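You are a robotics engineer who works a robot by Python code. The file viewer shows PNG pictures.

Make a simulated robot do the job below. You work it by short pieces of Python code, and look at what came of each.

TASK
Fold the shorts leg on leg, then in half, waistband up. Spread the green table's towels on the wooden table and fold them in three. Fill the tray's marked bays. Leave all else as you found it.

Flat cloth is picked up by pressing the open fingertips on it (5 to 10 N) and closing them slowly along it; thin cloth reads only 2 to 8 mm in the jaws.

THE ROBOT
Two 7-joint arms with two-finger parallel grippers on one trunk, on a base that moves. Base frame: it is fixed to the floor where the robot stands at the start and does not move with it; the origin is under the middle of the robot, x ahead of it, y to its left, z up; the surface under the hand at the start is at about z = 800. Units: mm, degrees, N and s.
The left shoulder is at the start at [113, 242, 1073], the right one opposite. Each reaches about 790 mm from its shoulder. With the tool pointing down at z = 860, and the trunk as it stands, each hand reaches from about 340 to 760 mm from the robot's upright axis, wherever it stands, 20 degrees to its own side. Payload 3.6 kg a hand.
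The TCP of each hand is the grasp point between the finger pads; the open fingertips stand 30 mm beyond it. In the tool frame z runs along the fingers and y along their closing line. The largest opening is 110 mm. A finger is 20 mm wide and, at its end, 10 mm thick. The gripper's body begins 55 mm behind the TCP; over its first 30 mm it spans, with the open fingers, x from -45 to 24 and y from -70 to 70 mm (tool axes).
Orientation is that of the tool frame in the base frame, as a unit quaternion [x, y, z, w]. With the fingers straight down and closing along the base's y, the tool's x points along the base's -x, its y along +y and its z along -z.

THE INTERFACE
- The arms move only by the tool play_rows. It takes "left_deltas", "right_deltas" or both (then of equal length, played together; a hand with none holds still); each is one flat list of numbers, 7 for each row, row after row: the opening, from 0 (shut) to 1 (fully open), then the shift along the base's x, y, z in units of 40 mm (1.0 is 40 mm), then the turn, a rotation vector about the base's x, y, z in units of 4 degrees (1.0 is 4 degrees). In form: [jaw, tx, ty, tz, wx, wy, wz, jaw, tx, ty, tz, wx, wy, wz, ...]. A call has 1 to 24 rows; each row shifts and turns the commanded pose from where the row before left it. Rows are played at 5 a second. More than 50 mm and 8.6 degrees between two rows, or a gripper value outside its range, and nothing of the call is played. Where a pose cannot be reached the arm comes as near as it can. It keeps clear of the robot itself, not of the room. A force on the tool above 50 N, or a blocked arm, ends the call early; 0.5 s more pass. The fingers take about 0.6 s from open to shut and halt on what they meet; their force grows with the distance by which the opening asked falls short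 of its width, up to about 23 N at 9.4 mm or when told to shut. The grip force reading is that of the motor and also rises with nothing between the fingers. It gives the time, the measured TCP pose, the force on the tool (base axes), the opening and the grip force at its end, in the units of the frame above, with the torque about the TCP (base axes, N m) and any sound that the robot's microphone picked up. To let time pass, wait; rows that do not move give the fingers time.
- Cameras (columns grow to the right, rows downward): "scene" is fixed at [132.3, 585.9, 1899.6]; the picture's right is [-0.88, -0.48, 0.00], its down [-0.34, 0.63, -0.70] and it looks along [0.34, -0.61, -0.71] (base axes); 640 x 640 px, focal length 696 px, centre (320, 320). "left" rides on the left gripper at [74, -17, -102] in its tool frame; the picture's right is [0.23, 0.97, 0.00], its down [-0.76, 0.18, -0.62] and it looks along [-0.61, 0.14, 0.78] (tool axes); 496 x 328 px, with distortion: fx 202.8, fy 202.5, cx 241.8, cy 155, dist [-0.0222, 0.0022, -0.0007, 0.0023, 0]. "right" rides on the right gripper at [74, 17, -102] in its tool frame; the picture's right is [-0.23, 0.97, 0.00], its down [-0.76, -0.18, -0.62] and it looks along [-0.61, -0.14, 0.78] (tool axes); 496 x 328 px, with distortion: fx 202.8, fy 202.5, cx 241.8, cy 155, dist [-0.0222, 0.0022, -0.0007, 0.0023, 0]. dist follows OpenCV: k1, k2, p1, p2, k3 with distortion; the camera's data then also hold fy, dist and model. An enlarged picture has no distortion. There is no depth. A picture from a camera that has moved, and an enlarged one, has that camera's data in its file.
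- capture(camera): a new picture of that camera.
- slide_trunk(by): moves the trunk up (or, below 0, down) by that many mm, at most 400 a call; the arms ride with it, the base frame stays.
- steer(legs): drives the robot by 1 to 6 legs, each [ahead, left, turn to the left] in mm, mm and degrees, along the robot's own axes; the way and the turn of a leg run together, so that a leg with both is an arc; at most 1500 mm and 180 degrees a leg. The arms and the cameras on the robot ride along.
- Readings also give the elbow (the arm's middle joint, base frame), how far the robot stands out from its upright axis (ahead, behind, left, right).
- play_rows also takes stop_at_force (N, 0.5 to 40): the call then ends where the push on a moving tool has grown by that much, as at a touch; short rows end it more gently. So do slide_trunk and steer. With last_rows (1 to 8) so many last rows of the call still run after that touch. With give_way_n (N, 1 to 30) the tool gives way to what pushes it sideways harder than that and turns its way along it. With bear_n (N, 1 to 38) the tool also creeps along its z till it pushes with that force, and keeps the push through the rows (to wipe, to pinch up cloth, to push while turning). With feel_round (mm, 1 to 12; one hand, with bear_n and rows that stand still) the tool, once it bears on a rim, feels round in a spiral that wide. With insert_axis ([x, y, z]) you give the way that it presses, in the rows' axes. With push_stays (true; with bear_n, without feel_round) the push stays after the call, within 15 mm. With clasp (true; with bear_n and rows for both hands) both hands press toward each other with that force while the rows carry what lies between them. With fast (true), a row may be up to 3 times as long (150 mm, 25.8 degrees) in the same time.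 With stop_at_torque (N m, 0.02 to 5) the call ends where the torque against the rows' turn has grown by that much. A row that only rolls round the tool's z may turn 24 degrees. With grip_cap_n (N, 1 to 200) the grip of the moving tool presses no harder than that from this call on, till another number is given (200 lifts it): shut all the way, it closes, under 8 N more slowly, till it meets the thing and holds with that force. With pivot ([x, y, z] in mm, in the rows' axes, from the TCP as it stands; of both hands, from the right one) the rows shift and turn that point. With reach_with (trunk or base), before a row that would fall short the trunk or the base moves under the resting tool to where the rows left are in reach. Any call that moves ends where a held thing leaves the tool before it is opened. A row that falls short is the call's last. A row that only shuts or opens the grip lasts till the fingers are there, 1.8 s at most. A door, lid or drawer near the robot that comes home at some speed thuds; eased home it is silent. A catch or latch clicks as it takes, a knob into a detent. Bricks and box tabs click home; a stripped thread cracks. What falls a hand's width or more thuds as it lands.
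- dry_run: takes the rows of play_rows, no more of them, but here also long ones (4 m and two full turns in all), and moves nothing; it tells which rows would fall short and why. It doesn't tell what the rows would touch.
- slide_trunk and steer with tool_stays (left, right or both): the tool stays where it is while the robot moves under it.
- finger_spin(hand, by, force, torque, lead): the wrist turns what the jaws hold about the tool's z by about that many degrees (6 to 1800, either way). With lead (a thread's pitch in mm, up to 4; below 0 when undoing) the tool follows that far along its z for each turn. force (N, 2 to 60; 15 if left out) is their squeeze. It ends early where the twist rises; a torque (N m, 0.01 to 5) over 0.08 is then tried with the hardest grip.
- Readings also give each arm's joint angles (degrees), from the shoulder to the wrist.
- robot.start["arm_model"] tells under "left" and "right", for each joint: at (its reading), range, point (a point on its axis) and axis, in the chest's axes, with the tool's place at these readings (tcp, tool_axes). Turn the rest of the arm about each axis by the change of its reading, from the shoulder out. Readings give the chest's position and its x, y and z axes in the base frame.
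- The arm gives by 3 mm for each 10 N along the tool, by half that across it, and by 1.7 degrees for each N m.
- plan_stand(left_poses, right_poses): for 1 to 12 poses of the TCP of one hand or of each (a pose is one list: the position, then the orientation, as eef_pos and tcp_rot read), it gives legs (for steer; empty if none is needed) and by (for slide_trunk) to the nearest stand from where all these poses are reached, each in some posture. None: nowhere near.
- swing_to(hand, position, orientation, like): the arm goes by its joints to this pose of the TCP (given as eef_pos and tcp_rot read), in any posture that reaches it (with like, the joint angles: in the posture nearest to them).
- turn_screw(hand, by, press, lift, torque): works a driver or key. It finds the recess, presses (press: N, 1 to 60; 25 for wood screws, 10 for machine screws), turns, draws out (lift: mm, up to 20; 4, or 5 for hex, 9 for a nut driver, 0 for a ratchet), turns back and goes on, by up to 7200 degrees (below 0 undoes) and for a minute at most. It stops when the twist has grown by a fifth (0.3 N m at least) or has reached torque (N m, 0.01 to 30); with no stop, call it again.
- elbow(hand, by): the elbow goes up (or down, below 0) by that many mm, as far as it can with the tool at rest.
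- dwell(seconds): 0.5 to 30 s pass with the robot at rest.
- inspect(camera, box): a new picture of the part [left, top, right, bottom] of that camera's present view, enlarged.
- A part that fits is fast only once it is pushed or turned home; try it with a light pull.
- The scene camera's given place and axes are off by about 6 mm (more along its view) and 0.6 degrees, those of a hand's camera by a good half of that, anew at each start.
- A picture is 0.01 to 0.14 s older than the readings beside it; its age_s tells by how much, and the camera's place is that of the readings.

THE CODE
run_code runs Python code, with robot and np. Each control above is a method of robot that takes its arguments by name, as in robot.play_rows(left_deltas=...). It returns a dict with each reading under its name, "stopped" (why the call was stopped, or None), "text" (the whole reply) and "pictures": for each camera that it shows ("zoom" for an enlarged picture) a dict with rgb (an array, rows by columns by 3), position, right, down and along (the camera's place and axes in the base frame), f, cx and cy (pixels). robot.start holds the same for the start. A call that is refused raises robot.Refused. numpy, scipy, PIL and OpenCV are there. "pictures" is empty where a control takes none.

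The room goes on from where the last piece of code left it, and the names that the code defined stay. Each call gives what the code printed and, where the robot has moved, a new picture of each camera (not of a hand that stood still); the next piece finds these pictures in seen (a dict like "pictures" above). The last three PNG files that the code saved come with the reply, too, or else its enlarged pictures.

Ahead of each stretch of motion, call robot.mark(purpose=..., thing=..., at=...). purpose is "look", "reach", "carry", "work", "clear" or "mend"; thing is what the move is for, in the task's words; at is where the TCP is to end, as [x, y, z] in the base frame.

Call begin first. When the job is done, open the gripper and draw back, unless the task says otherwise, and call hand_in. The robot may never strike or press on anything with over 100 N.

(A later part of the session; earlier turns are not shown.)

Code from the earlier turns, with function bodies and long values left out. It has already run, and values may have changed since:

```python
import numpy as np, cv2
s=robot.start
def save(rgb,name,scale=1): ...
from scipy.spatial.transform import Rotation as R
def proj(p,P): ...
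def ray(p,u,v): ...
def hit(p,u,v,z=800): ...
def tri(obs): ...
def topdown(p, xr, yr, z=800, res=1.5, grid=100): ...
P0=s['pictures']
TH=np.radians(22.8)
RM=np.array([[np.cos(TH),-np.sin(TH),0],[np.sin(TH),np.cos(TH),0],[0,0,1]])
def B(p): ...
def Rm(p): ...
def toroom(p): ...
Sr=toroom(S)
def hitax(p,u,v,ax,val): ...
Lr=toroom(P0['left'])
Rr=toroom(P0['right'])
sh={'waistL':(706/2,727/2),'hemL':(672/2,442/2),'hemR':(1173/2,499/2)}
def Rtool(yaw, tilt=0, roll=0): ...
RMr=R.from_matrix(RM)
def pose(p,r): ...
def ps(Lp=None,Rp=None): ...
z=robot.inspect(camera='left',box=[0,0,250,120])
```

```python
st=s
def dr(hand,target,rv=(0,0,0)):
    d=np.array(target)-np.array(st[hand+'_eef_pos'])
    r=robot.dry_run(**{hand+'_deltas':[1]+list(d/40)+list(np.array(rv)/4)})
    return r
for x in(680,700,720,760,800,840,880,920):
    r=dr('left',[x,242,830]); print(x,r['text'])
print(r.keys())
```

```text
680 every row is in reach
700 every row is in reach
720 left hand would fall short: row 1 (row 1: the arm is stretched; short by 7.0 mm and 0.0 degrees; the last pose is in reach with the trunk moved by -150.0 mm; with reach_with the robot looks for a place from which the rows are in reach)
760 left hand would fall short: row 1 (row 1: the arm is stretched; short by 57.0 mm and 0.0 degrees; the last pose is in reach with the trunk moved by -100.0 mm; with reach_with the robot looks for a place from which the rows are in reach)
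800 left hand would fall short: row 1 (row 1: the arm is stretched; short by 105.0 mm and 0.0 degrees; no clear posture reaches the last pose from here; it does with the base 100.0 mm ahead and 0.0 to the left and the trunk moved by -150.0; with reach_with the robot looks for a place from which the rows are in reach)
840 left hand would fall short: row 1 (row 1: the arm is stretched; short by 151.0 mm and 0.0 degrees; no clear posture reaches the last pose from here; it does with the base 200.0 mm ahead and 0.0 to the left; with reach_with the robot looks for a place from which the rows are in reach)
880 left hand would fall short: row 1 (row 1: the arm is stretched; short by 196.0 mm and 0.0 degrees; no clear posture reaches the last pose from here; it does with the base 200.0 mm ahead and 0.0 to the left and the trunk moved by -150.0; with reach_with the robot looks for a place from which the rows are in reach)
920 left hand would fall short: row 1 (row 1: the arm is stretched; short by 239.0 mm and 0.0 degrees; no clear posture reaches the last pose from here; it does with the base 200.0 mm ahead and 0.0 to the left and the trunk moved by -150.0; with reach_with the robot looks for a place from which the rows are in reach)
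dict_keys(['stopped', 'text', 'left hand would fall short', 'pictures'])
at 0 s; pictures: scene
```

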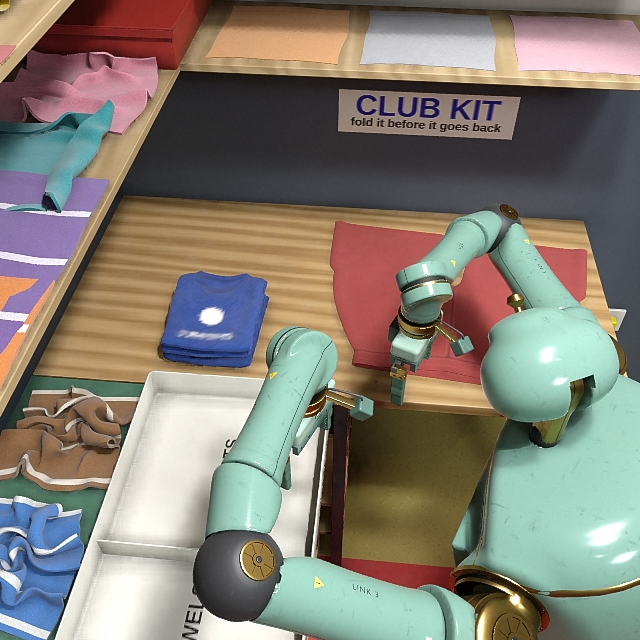

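```python
from scipy.interpolate import PchipInterpolator, CubicSpline
from scipy.spatial.transform import Slerp
ST={k:v for k,v in s.items()}
def upd(r):
    for k,v in r.items():
        if k!='pictures': ST[k]=v
    return r
def pos(h): return Rm(ST[h+'_eef_pos'])
def rot(h): return RMr.inv()*R.from_quat(ST[h+'_tcp_rot'])
def tip(h): return pos(h)+rot(h).apply([0,0,30])
def basepose():
    x,y,hd=ST['robot x, y, heading']; p=Rm([x,y,0]); return np.array([p[0],p[1],hd-np.degrees(TH)])
def T(tp,r): return np.asarray(tp,float)-r.apply([0,0,30])   # fingertip point -> TCP
JAW={'left':1.0,'right':1.0}
def show(r=None):
    if r is not None:
        if r.get('stopped'): print('STOPPED:',r['stopped'])
        known=set(s.keys())|{'pictures','text'}
        for k in r:
            if k not in known: print('  *',k,r[k])
    for h in('left','right'):
        z=rot(h).apply([0,0,1]); y=rot(h).apply([0,1,0])
        print(h,'tip',tip(h).round(1),'z',z.round(2),'y',y.round(2),'w',ST[h+'_width'],'g',ST[h+'_grip_force'],'F',Rm(ST[h+'_ft_force']).round(1),'elb',Rm(ST[h+'_elbow']).round(),'q',np.round(ST[h+'_joint angles']).astype(int).tolist())
    print('t',ST['time'],'base',basepose().round(1),'chest',Rm(ST['chest position']).round(),'out',ST['stands out'],'trunk',ST['trunk travel left (down, up)'])
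def mkpath(h,wps,start=None):
    # wps: list of (tip point, rotation or None, jaw mm or None)
    p0,r0,j0=start if start else (tip(h),rot(h),JAW[h]*110)
    P=[np.array(p0,float)];Q=[r0];J=[j0]
    for w in wps:
        P.append(np.array(w[0],float) if w[0] is not None else P[-1]);Q.append(w[1] if len(w)>1 and w[1] is not None else Q[-1]);J.append(w[2] if len(w)>2 and w[2] is not None else J[-1])
    return np.array(P),R.concatenate(Q),np.array(J,float)
def mkrows(L=None,Rr_=None,v=40,w=7,nmin=2,ease=True,n=None):
    paths={h:mkpath(h,wp) for h,wp in(('left',L),('right',Rr_)) if wp}
    seg=None
    for P,Q,J in paths.values():
        d=np.maximum(np.linalg.norm(np.diff(P,axis=0),axis=1)/v,np.degrees((Q[1:]*Q[:-1].inv()).magnitude())/w)
        seg=d if seg is None else np.maximum(seg,d)
    seg=np.maximum(seg,0.3); tk=np.r_[0,np.cumsum(seg)]
    N=n or max(nmin,int(np.ceil(tk[-1]))+(2 if ease and tk[-1]>2 else 0))
    while True:
        wt=np.ones(N)
        if ease and N>=4: wt[0]=wt[-1]=0.35; wt[1]=wt[-2]=0.75
        u=np.minimum(np.r_[0,np.cumsum(wt)]/wt.sum()*tk[-1],tk[-1])
        out={};ok=True
        for h,(P,Q,J) in paths.items():
            pp=PchipInterpolator(tk,P,axis=0)(u) if len(tk)>2 else P[0]+np.outer(u/tk[-1],P[1]-P[0])
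            qq=Slerp(tk,Q)(u); jj=np.interp(u,tk,J)
            tcp=pp-qq.apply([0,0,30])
            dp=B(np.diff(tcp,axis=0)); dq=B((qq[1:]*qq[:-1].inv()).as_rotvec(degrees=True))
            if np.linalg.norm(dp,axis=1).max()>49 or np.linalg.norm(dq,axis=1).max()>8.4: ok=False
            out[h]=np.c_[np.clip(jj[1:]/110,0,1),dp/40,dq/4]
        if ok: return out
        N+=1
def dry(L=None,Rr_=None,**kw):
    rows=mkrows(L,Rr_,**kw); N=len(next(iter(rows.values())))
    if N>24:
        k=int(np.ceil(N/24)); new={}
        for h,a in rows.items():
            o=[]
            for i in range(0,N,k):
                c=a[i:i+k]; q=R.identity()
                for x in c: q=R.from_rotvec(x[4:]*4,degrees=True)*q
                o.append(np.r_[c[-1,0],c[:,1:4].sum(0),q.as_rotvec(degrees=True)/4])
            new[h]=np.array(o)
        rows=new
    r=robot.dry_run(**{h+'_deltas':a.ravel().tolist() for h,a in rows.items()}); print(N,'rows:',r['text']); return 'every row is in reach' in r['text']
PICS=[]
def keep(r,tag=''):
    for c,p in r.get('pictures',{}).items():
        q=toroom(p); q['t']=r.get('time'); q['cam']=c; q['tag']=tag; PICS.append(q); CUR[c]=q
CUR={c:toroom(p) for c,p in P0.items()}
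def play(rows,**kw):
    N=len(next(iter(rows.values())))
    nc=int(np.ceil(N/24)); per=int(np.ceil(N/nc))
    for i in range(0,N,per):
        r=upd(robot.play_rows(**{h+'_deltas':a[i:i+per].ravel().tolist() for h,a in rows.items()},**kw)); keep(r)
        for h,a in rows.items(): JAW[h]=float(a[i:i+per][-1,0])
        if r['stopped']: break
    return r
def go(L=None,Rr_=None,v=40,w=7,n=None,ease=True,quiet=False,**kw):
    r=play(mkrows(L,Rr_,v=v,w=w,n=n,ease=ease),**kw)
    if not quiet: show(r)
    return r
def mark(purpose,thing,at): robot.mark(purpose=purpose,thing=thing,at=[float(x) for x in B(at)])
def cap(c):
    r=robot.capture(camera=c); keep(r); return CUR[c]
def zoom(c,box,name=None,scale=1):
    z=toroom(robot.inspect(camera=c,box=[int(b) for b in box])['pictures']['zoom']); z['cam']=c
    if name: save(z['rgb'],name,scale)
    return z
Lw=[([330,-350,980],Rtool(-85,0),70)]
Rw=[([330,-700,950],Rtool(-80,30),70)]
dry(Lw,Rw)
show()
```

```text
12 rows: left hand would fall short: row 12 (row 12: joint 2 at its end (1 is at the shoulder); short by 6.0 mm and 1.0 degrees; no clear posture reaches the last pose from here; it does with the base -71.0 mm ahead and -71.0 to the left; it does with the tool turned by [-29.0, 9.0, 0.0] degrees about the base axes; with reach_with the robot looks for a place from which the rows are in reach)
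left tip [ 437.3  -92.1 1019.1] z [-0. -0. -1.] y [ 0.39  0.92 -0.  ] w 110.1 g 0.1 F [0. 0. 0.] elb [ 467.  197. 1234.] q [140, 28, -99, 109, 155, -107, 112]
right tip [ 277.4 -305.7  970.6] z [ 0.  0. -1.] y [0.39 0.92 0.01] w 110.1 g 0.0 F [0. 0. 0.] elb [ 135. -550. 1122.] q [116, 48, -74, 133, -114, 126, -136]
t 0.0 base [  1.5   0.7 -22.6] chest [  88.  -37. 1078.] out [500.0, 270.0, 420.0, 520.0] trunk [-191.0, 572.0]
at 0 s; pictures: scene
```

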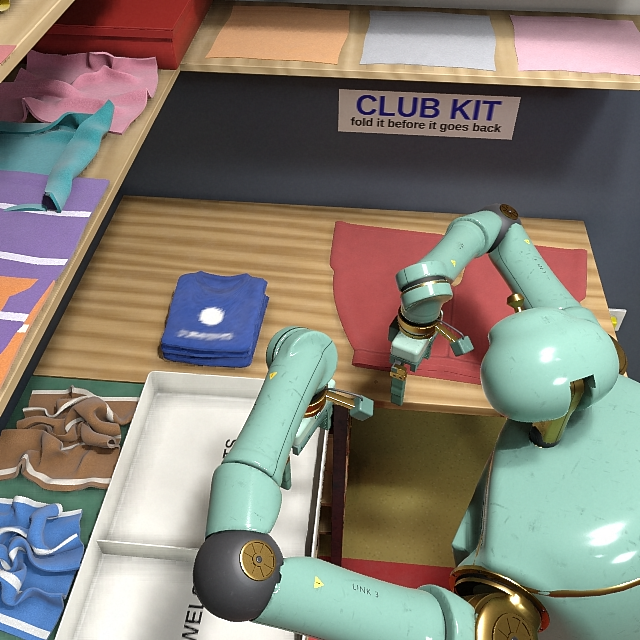

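```python
AM=s['arm_model']
def rotm(a,t):
    K=np.array([[0,-a[2],a[1]],[a[2],0,-a[0]],[-a[1],a[0],0]]); return np.eye(3)+np.sin(t)*K+(1-np.cos(t))*K@K
AMn={h:dict(at=np.array(m['at']),rng=np.array(m['range']),pt=np.array(m['point']),ax=np.array(m['axis'])/np.linalg.norm(m['axis'],axis=1)[:,None],tcp=np.array(m['tcp']),Rt=R.from_matrix(np.array(m['tool_axes']).T).as_matrix()) for h,m in AM.items()}
def fk(h,q):
    m=AMn[h]; Rc=np.eye(3); t=np.zeros(3); pts=[];axs=[]
    for i in range(7):
        pts.append(Rc@m['pt'][i]+t); axs.append(Rc@m['ax'][i])
        Ri=rotm(m['ax'][i],np.radians(q[i]-m['at'][i]))
        t=t+Rc@(m['pt'][i]-Ri@m['pt'][i]); Rc=Rc@Ri
    return Rc@m['tcp']+t,Rc@m['Rt'],np.array(pts),np.array(axs)
def chest(stand,fw=95.1,z=1078.1,pitch=15.2):
    Rz=R.from_euler('z',stand[2],degrees=True)
    return Rz.apply([fw,0,z])+[stand[0],stand[1],0],(Rz*R.from_euler('y',pitch,degrees=True)).as_matrix()
def ik(h,tp,r,ch,q0,iters=60):
    m=AMn[h]; cp,cR=ch; p=cR.T@(T(tp,r)-cp); Rt=cR.T@r.as_matrix(); q=np.array(q0,float)
    mid=m['rng'].mean(1); half=(m['rng'][:,1]-m['rng'][:,0])/2
    for it in range(iters):
        pp,RR,pts,axs=fk(h,q)
        e=np.r_[p-pp,200*R.from_matrix(Rt@RR.T).as_rotvec()]
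        J=np.vstack([np.cross(axs,pp-pts).T,200*axs.T])
        x=(q-mid)/half; g=-np.sign(x)*np.abs(x)**7*0.1*(it<iters-15)
        Jp=J.T@np.linalg.inv(J@J.T+100*np.eye(6))
        dq=Jp@e+(np.eye(7)-Jp@J)@g
        dq*=min(1,0.3/ (np.abs(dq).max()+1e-9))
        q=np.clip(q+np.degrees(dq),m['rng'][:,0]+2,m['rng'][:,1]-2)
        if it>25 and np.linalg.norm(e)<0.5: break
    pp,RR,pts,axs=fk(h,q)
    return q,np.linalg.norm(e),pts@cR.T+cp
def marg(h,q): m=AMn[h]['rng']; mg=np.minimum(q-m[:,0],m[:,1]-q); return mg.min().round(),int(mg.argmin()+1)
def test(stand,L=None,Rr_=None,**kw):
    ch=chest(stand,**kw); o=[]
    for h,w in(('left',L),('right',Rr_)):
        if w:
            q,e,pts=ik(h,w[0],w[1],ch,ST[h+'_joint angles']); o.append(f"{h[0]} err {e:.0f} m{marg(h,q)} q{q.round().astype(int).tolist()} elb {pts[3].round()}")
    print(stand,' | '.join(o).replace('np.float64',''))
for stand in[(60,-110,-23),(60,-110,-35),(100,-110,-35),(140,-120,-45),(140,-120,-55)]:
    test(stand,([360,-480,800],Rtool(-94,0)),([435,-905,800],Rtool(-85,30)))
for stand in[(20,-90,-80),(60,-90,-80),(0,-90,-90),(60,-90,-90),(100,-90,-100),(100,-110,-90)]:
    test(stand,([10,-455,800],Rtool(-94,0)),([-130,-862,800],Rtool(-100,30)))
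```

```text
(60, -110, -23) l err 82 m((2.0), 2) q[95, -21, -89, 57, 115, -109, 50] elb [ 459. -168. 1023.] | r err 0 m((29.0), 5) q[102, 53, -103, 57, -135, 78, -127] elb [ 171. -673. 1056.]
(60, -110, -35) l err 0 m((12.0), 2) q[98, -11, -92, 76, 117, -106, 61] elb [ 486. -220. 1036.] | r err 0 m((28.0), 4) q[100, 25, -101, 30, -129, 75, -137] elb [ 195. -627. 1040.]
(100, -110, -35) l err 0 m((8.0), 2) q[98, -15, -93, 77, 117, -105, 66] elb [ 510. -233. 1037.] | r err 0 m((31.0), 5) q[102, 37, -103, 50, -133, 77, -129] elb [ 176. -661. 1052.]
(140, -120, -45) l err 0 m((19.0), 2) q[102, -4, -97, 93, 118, -101, 80] elb [ 572. -285. 1053.] | r err 0 m((32.0), 5) q[102, 26, -103, 48, -132, 76, -130] elb [ 179. -656. 1050.]
(140, -120, -55) l err 0 m((32.0), 2) q[104, 9, -99, 105, 117, -98, 88] elb [ 598. -320. 1063.] | r err 15 m((2.0), 4) q[97, -6, -103, 4, -119, 70, -151] elb [ 232. -565. 1024.]
(20, -90, -80) l err 0 m((20.0), 2) q[111, -3, -104, 108, 117, -88, 121] elb [ 288. -472. 1097.] | r err 0 m((29.0), 5) q[104, 33, -104, 71, -135, 73, -133] elb [-296. -542. 1059.]
(60, -90, -80) l err 0 m((13.0), 2) q[110, -10, -103, 100, 119, -90, 122] elb [ 290. -472. 1090.] | r err 0 m((30.0), 5) q[103, 39, -103, 73, -134, 71, -136] elb [-283. -531. 1058.]
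(0, -90, -90) l err 0 m((23.0), 4) q[114, 12, -108, 121, 114, -85, 129] elb [ 279. -513. 1110.] | r err 0 m((31.0), 7) q[102, 9, -103, 48, -129, 70, -141] elb [-265. -515. 1048.]
(60, -90, -90) l err 0 m((24.0), 2) q[113, 1, -107, 111, 117, -85, 129] elb [ 279. -514. 1110.] | r err 0 m((29.0), 7) q[102, 18, -102, 54, -128, 68, -143] elb [-252. -508. 1050.]
(100, -90, -100) l err 0 m((28.0), 2) q[116, 5, -109, 114, 116, -82, 136] elb [ 264. -549. 1121.] | r err 0 m((6.0), 7) q[98, -5, -96, 21, -120, 64, -166] elb [-158. -471. 1032.]
(100, -110, -90) l err 0 m((16.0), 2) q[114, -7, -106, 106, 118, -85, 132] elb [ 275. -528. 1110.] | r err 0 m((31.0), 7) q[103, 27, -103, 65, -131, 68, -141] elb [-259. -514. 1055.]
at 0 s; pictures: none, as the robot has not moved
```

```python
Lw=[([360,-260,960],Rtool(-77,0),60)]
Rw=[([490,-620,930],Rtool(-68,30),60)]
if dry(Lw,Rw):
    mark('reach','shorts',T(*Rw[-1][:2]))
    go(Lw,Rw)
```

```text
12 rows: every row is in reach
  * left joints allow a turn about the tool's z of [280.0, -130.0]
  * right joints allow a turn about the tool's z of [310.0, -50.0]
left tip [ 359.6 -259.4  960.2] z [ 0.  0. -1.] y [0.97 0.23 0.  ] w 59.0 g 0.1 F [ 0.3 -0.  -0.2] elb [ 450.   15. 1161.] q [122, -5, -88, 86, 143, -113, 74]
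right tip [ 489.7 -619.4  931.1] z [ 0.19 -0.46 -0.87] y [ 0.93  0.38 -0.  ] w 59.0 g 0.1 F [ 1.2 -1.2  0. ] elb [ 160. -540. 1109.] q [114, 44, -96, 77, -146, 104, -134]
t 3.8 base [  1.5   0.7 -22.6] chest [  88.  -37. 1078.] out [720.0, 270.0, 300.0, 500.0] trunk [-191.0, 572.0]
at 4 s; pictures: scene, right, left
```

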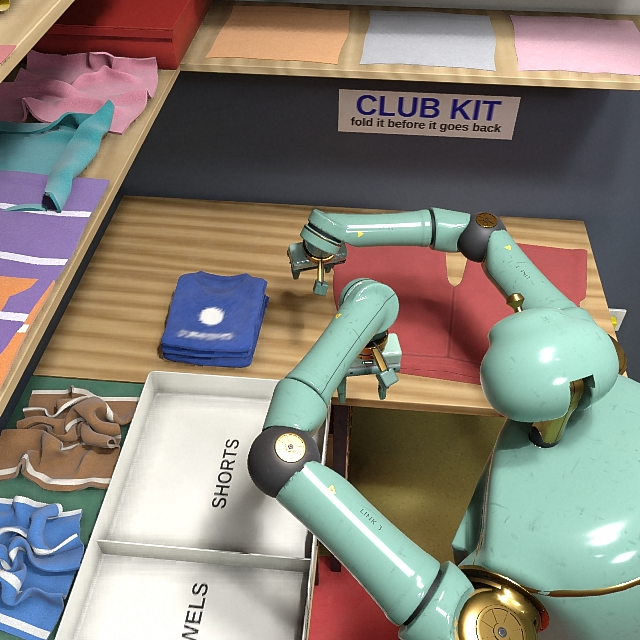

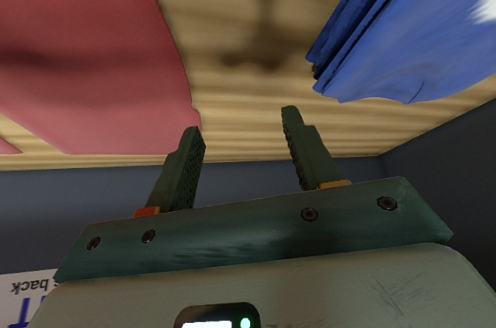

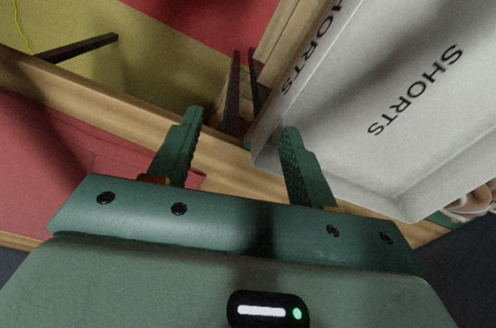

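```python
im=topdown(CUR['left'],(-500,700),(-1100,300),z=0,res=1.5)
cv2.circle(im,(int(300/1.5),int(700/1.5)),int(270/1.5),(255,255,255),1)
save(im,'a.png')
save(topdown(CUR['scene'],(-250,650),(-1050,-300),z=803,res=0.9),'b.png')
save(np.hstack([topdown(CUR['left'],(-250,650),(-1050,-300),z=803,res=1.2),topdown(CUR['right'],(-250,650),(-1050,-300),z=803,res=1.2)]),'c.png')
print(hit(CUR['left'],116,37,0))
```

```text
[ 412.2233493  -734.48428172    0.        ]
at 4 s; pictures: a.png, b.png, c.png
```

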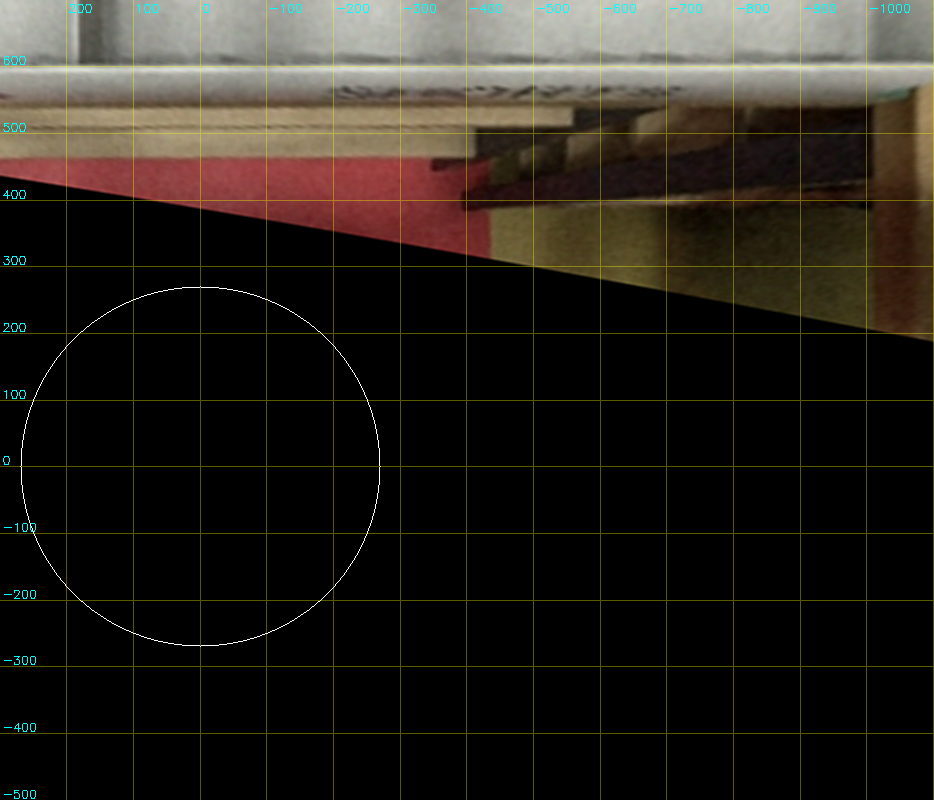

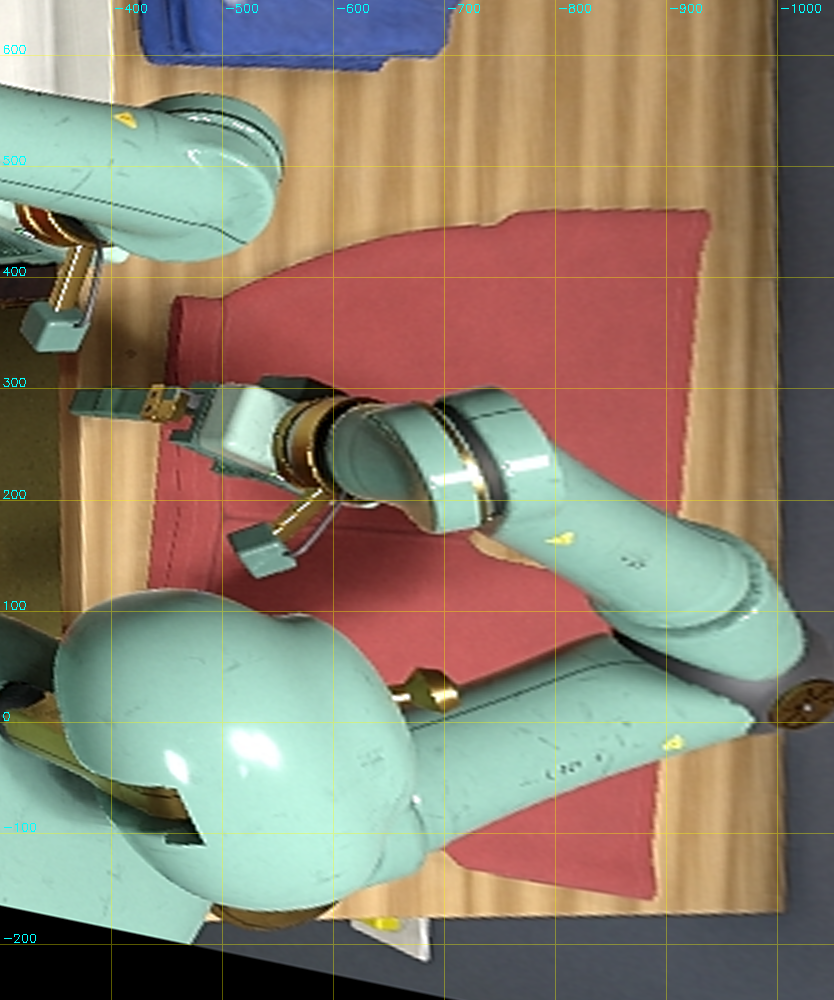

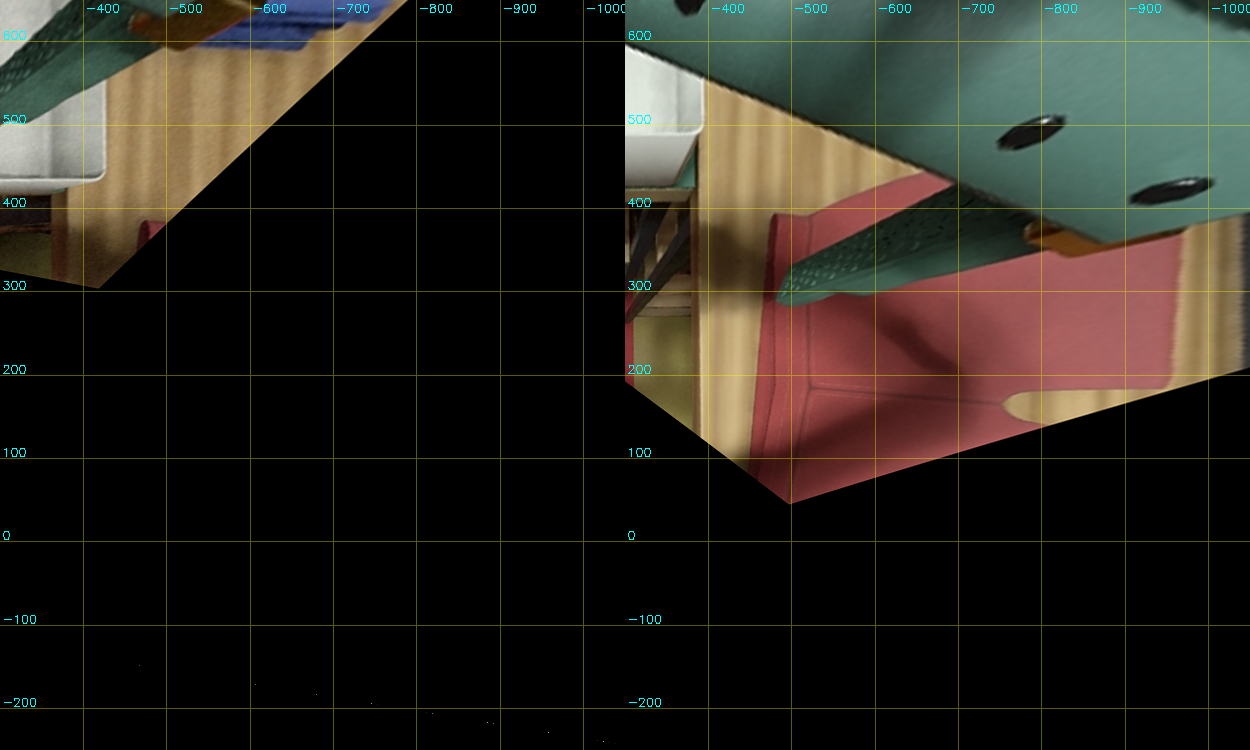

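```python
print(seen.keys())
def capall(cs=('scene','left','right')):
    for c in cs: cap(c)
capall()
im=topdown(CUR['left'],(-500,700),(-1100,300),z=0,res=1.5)
cv2.circle(im,(int(300/1.5),int(700/1.5)),int(270/1.5),(255,255,255),1)
save(im,'a.png')
save(topdown(CUR['scene'],(-250,650),(-1050,-300),z=803,res=0.9),'b.png')
save(np.hstack([topdown(CUR['left'],(-250,650),(-1050,-300),z=803,res=1.2),topdown(CUR['right'],(-250,650),(-1050,-300),z=803,res=1.2)]),'c.png')
print(hit(CUR['left'],116,37,0))
```

```text
dict_keys(['scene', 'right', 'left'])
[-143.55459828 -591.43869588    0.        ]
at 4 s; pictures: a.png, b.png, c.png
```

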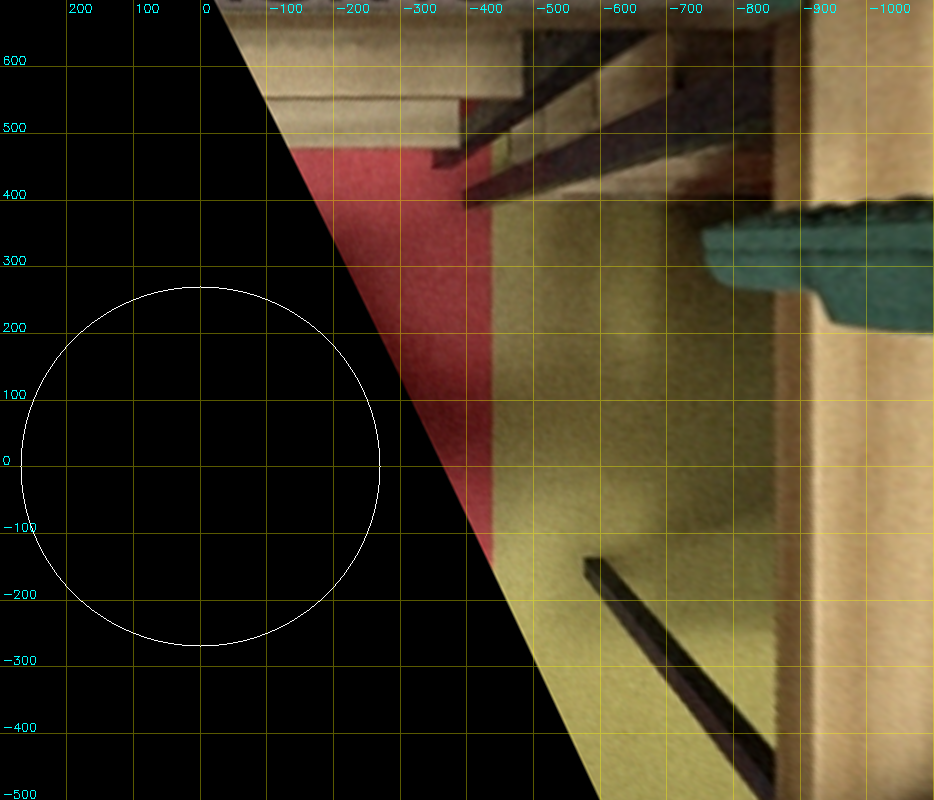

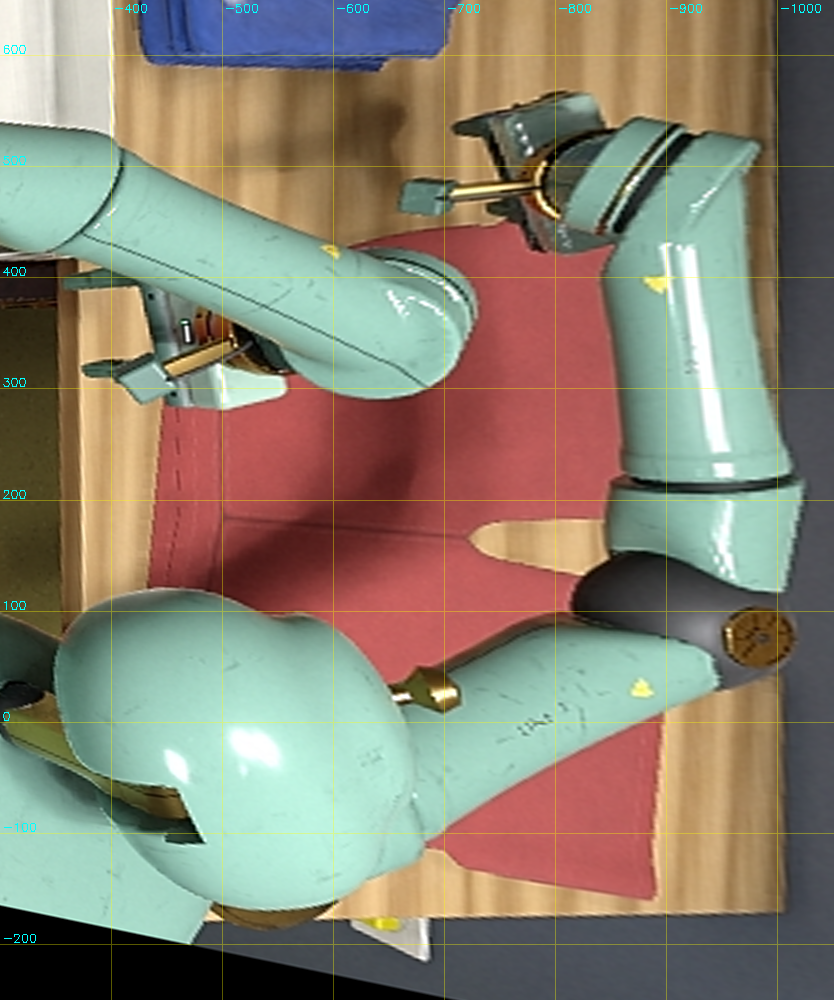

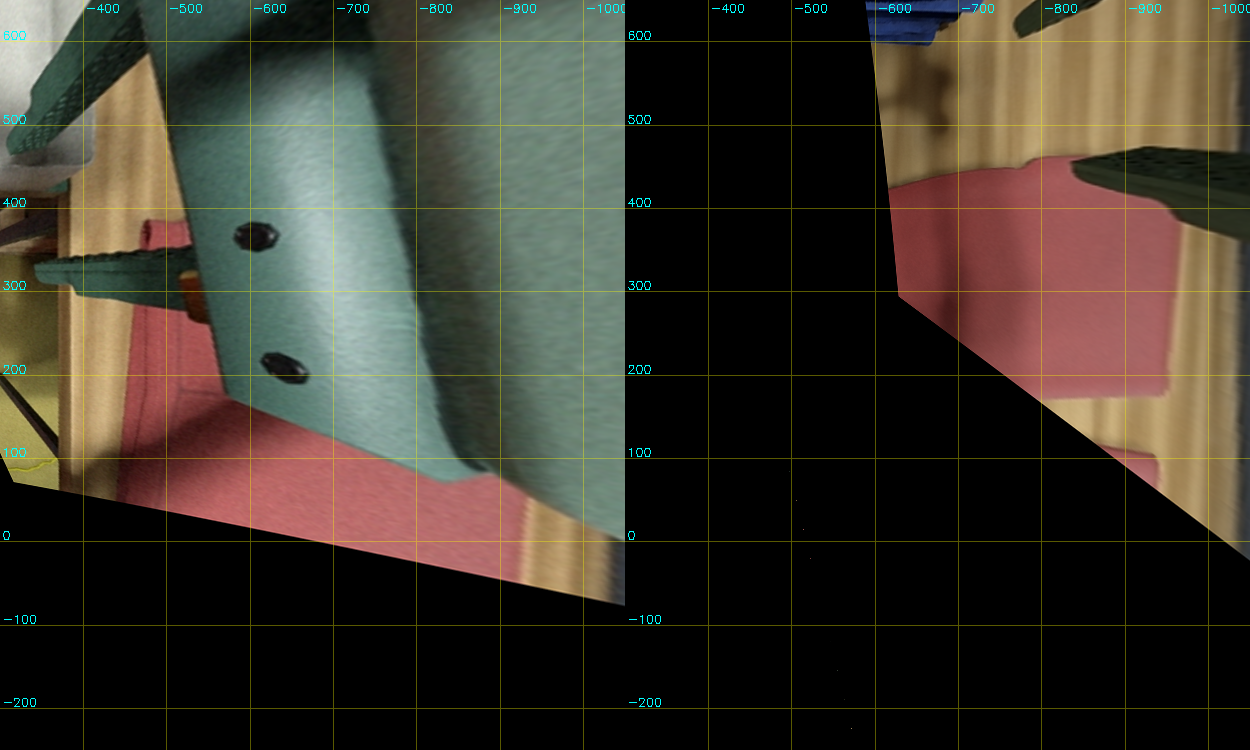

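```python
def tipcorners(h):
    w=ST[h+'_width']/2; r=rot(h); p=pos(h)
    return [p+r.apply([sx*10,sy*(w+dy),30]) for sy in(1,-1) for dy in(0,10) for sx in(1,-1)]
def overlay(p,pts,scale=1,col=(255,255,0)):
    im=np.ascontiguousarray(cv2.resize(p['rgb'],None,fx=scale,fy=scale,interpolation=cv2.INTER_CUBIC))
    for P in pts:
        u,v=proj(p,P); cv2.circle(im,(int(round(u*scale)),int(round(v*scale))),2,col,-1)
    return im
z1=zoom('scene',[315,320,425,430]); save(overlay(z1,tipcorners('left'),1.5),'a.png')
save(np.vstack([overlay(CUR['left'],tipcorners('left'),2),overlay(CUR['right'],tipcorners('right'),2)]),'b.png')
z2=zoom('scene',[270,195,380,305]); save(overlay(z2,tipcorners('right'),1.5),'c.png')
```

```text
at 4 s; pictures: a.png, b.png, c.png
```

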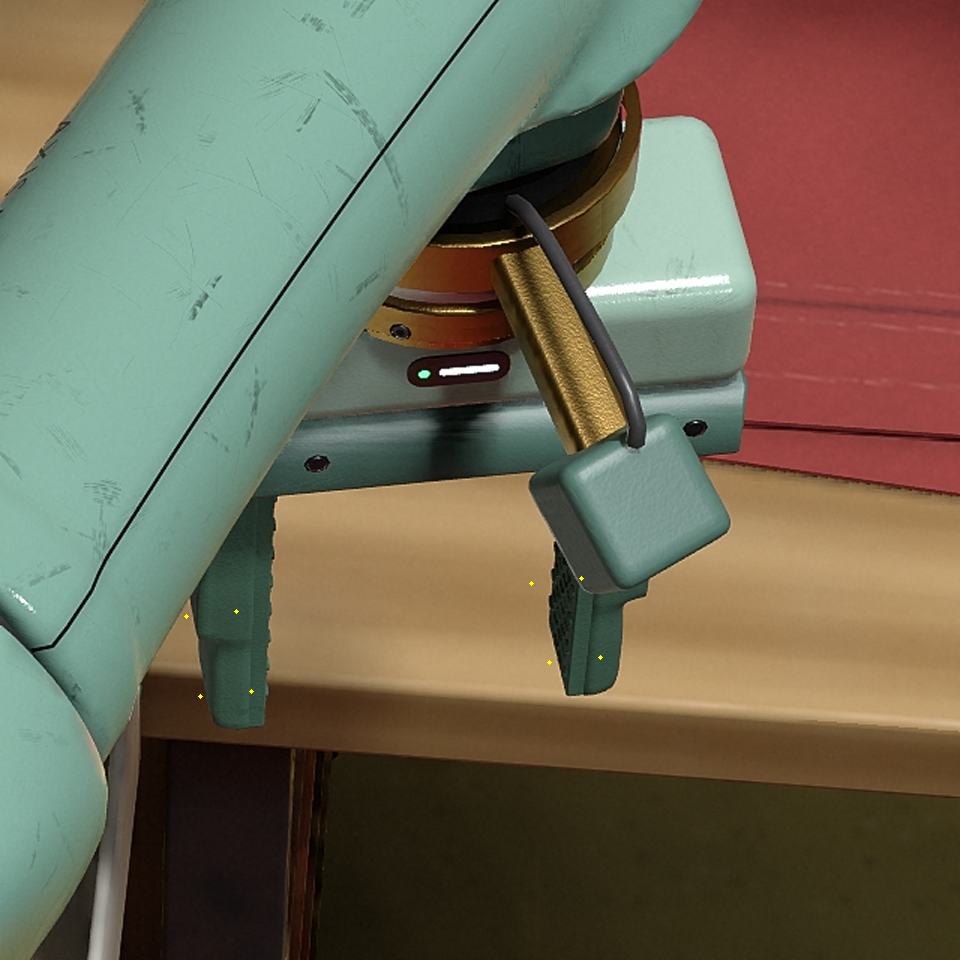

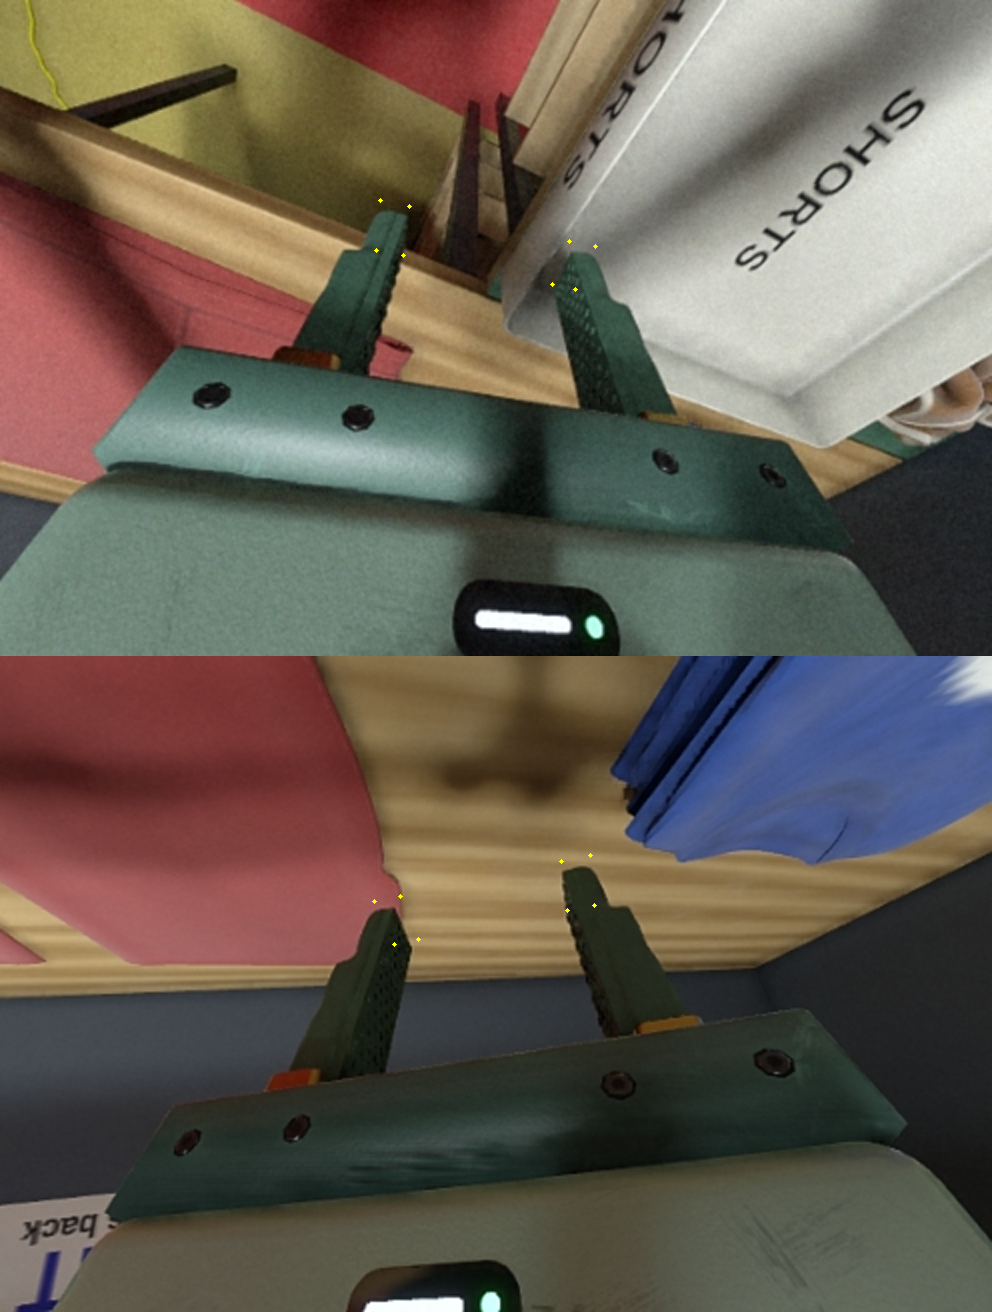

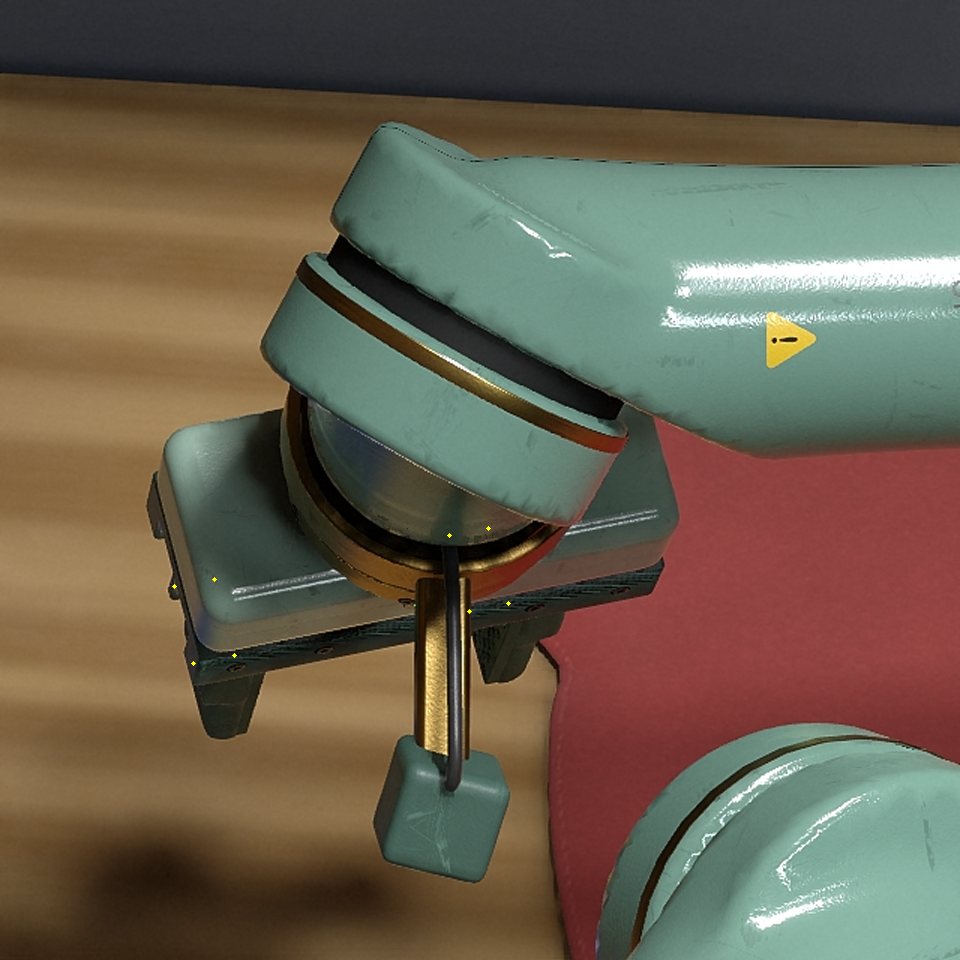

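```python
def leg_to(tgt,frm=None):
    b=basepose() if frm is None else np.array(frm,float); th=np.radians(b[2]); d=np.array(tgt[:2])-b[:2]
    loc=np.array([np.cos(th)*d[0]+np.sin(th)*d[1],-np.sin(th)*d[0]+np.cos(th)*d[1]])
    dt=np.radians(tgt[2]-b[2])
    if abs(dt)>1e-3:
        V=np.array([[np.sin(dt),-(1-np.cos(dt))],[1-np.cos(dt),np.sin(dt)]])/dt
        loc=np.linalg.solve(V,loc)
    return [float(loc[0]),float(loc[1]),float(np.degrees(dt))]
def ride(P,tgt,frm=None):
    b=basepose() if frm is None else np.array(frm,float)
    return R.from_euler('z',tgt[2]-b[2],degrees=True).apply(np.array(P)-[b[0],b[1],0])+[tgt[0],tgt[1],0]
def drive(*tgts,**kw):
    legs=[];frm=None
    for t in tgts: legs.append(leg_to(t,frm)); frm=t
    r=upd(robot.steer(legs=legs,**kw)); show(r); return r
A=(115,-120,-39)
print(leg_to(A),ride(tip('left'),A),ride(tip('right'),A))
mark('reach','shorts',ride(pos('right'),A))
drive(A)
```

```text
[159.8483679119741, -45.68747604840605, -16.4] [ 385.1435151  -470.58666765  960.20005995] [ 408.22200309 -852.72849368  931.08769692]
left tip [ 382.1 -474.1  960.8] z [ 0.  0. -1.] y [ 1.   -0.06  0.  ] w 59.0 g 0.1 F [ 0.1 -0.1 -0.2] elb [ 547. -237. 1162.] q [122, -5, -87, 86, 143, -113, 74]
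right tip [ 403.1 -856.1  930.3] z [ 0.05 -0.5  -0.87] y [1.   0.09 0.  ] w 59.0 g 0.0 F [ 0.7 -1.7  0.2] elb [ 110. -685. 1109.] q [114, 44, -96, 77, -146, 104, -134]
t 6.9 base [ 116.3 -123.6  -39.4] chest [ 185. -183. 1078.] out [720.0, 310.0, 300.0, 500.0] trunk [-191.0, 572.0]
at 7 s; pictures: scene, right, left
```

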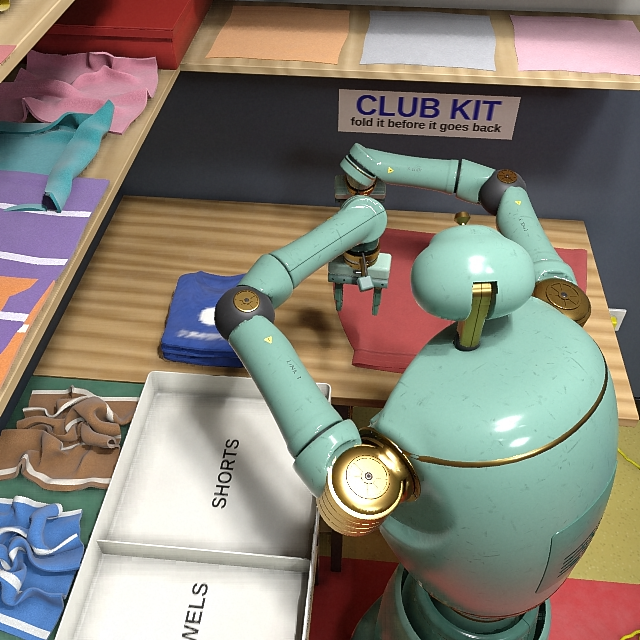

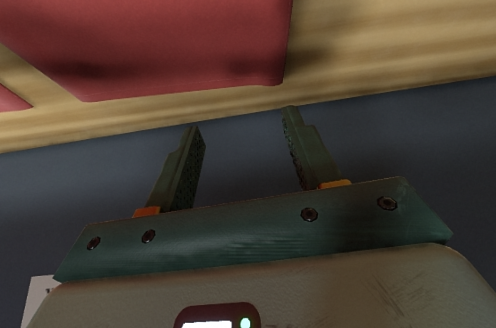

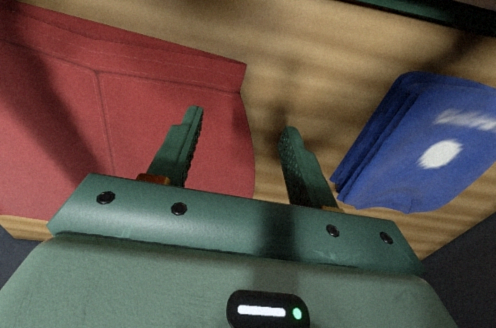

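```python
capall()
zl=zoom('left',[0,0,300,200]); zr=zoom('right',[0,0,330,200])
save(np.vstack([cv2.resize(zl['rgb'],None,fx=2,fy=2,interpolation=cv2.INTER_CUBIC),cv2.resize(zr['rgb'],None,fx=2,fy=2,interpolation=cv2.INTER_CUBIC)]),'a.png');print(zl['rgb'].shape,zr['rgb'].shape)
save(np.hstack([topdown(CUR['left'],(-100,650),(-1050,-350),z=803,res=1.1,grid=50),topdown(CUR['right'],(-100,650),(-1050,-350),z=803,res=1.1,grid=50)]),'b.png')
z1=zoom('scene',[305,270,415,380]); save(overlay(z1,tipcorners('left'),1.5),'c.png')
```

```text
(324, 496, 3) (324, 496, 3)
at 7 s; pictures: a.png, b.png, c.png
```

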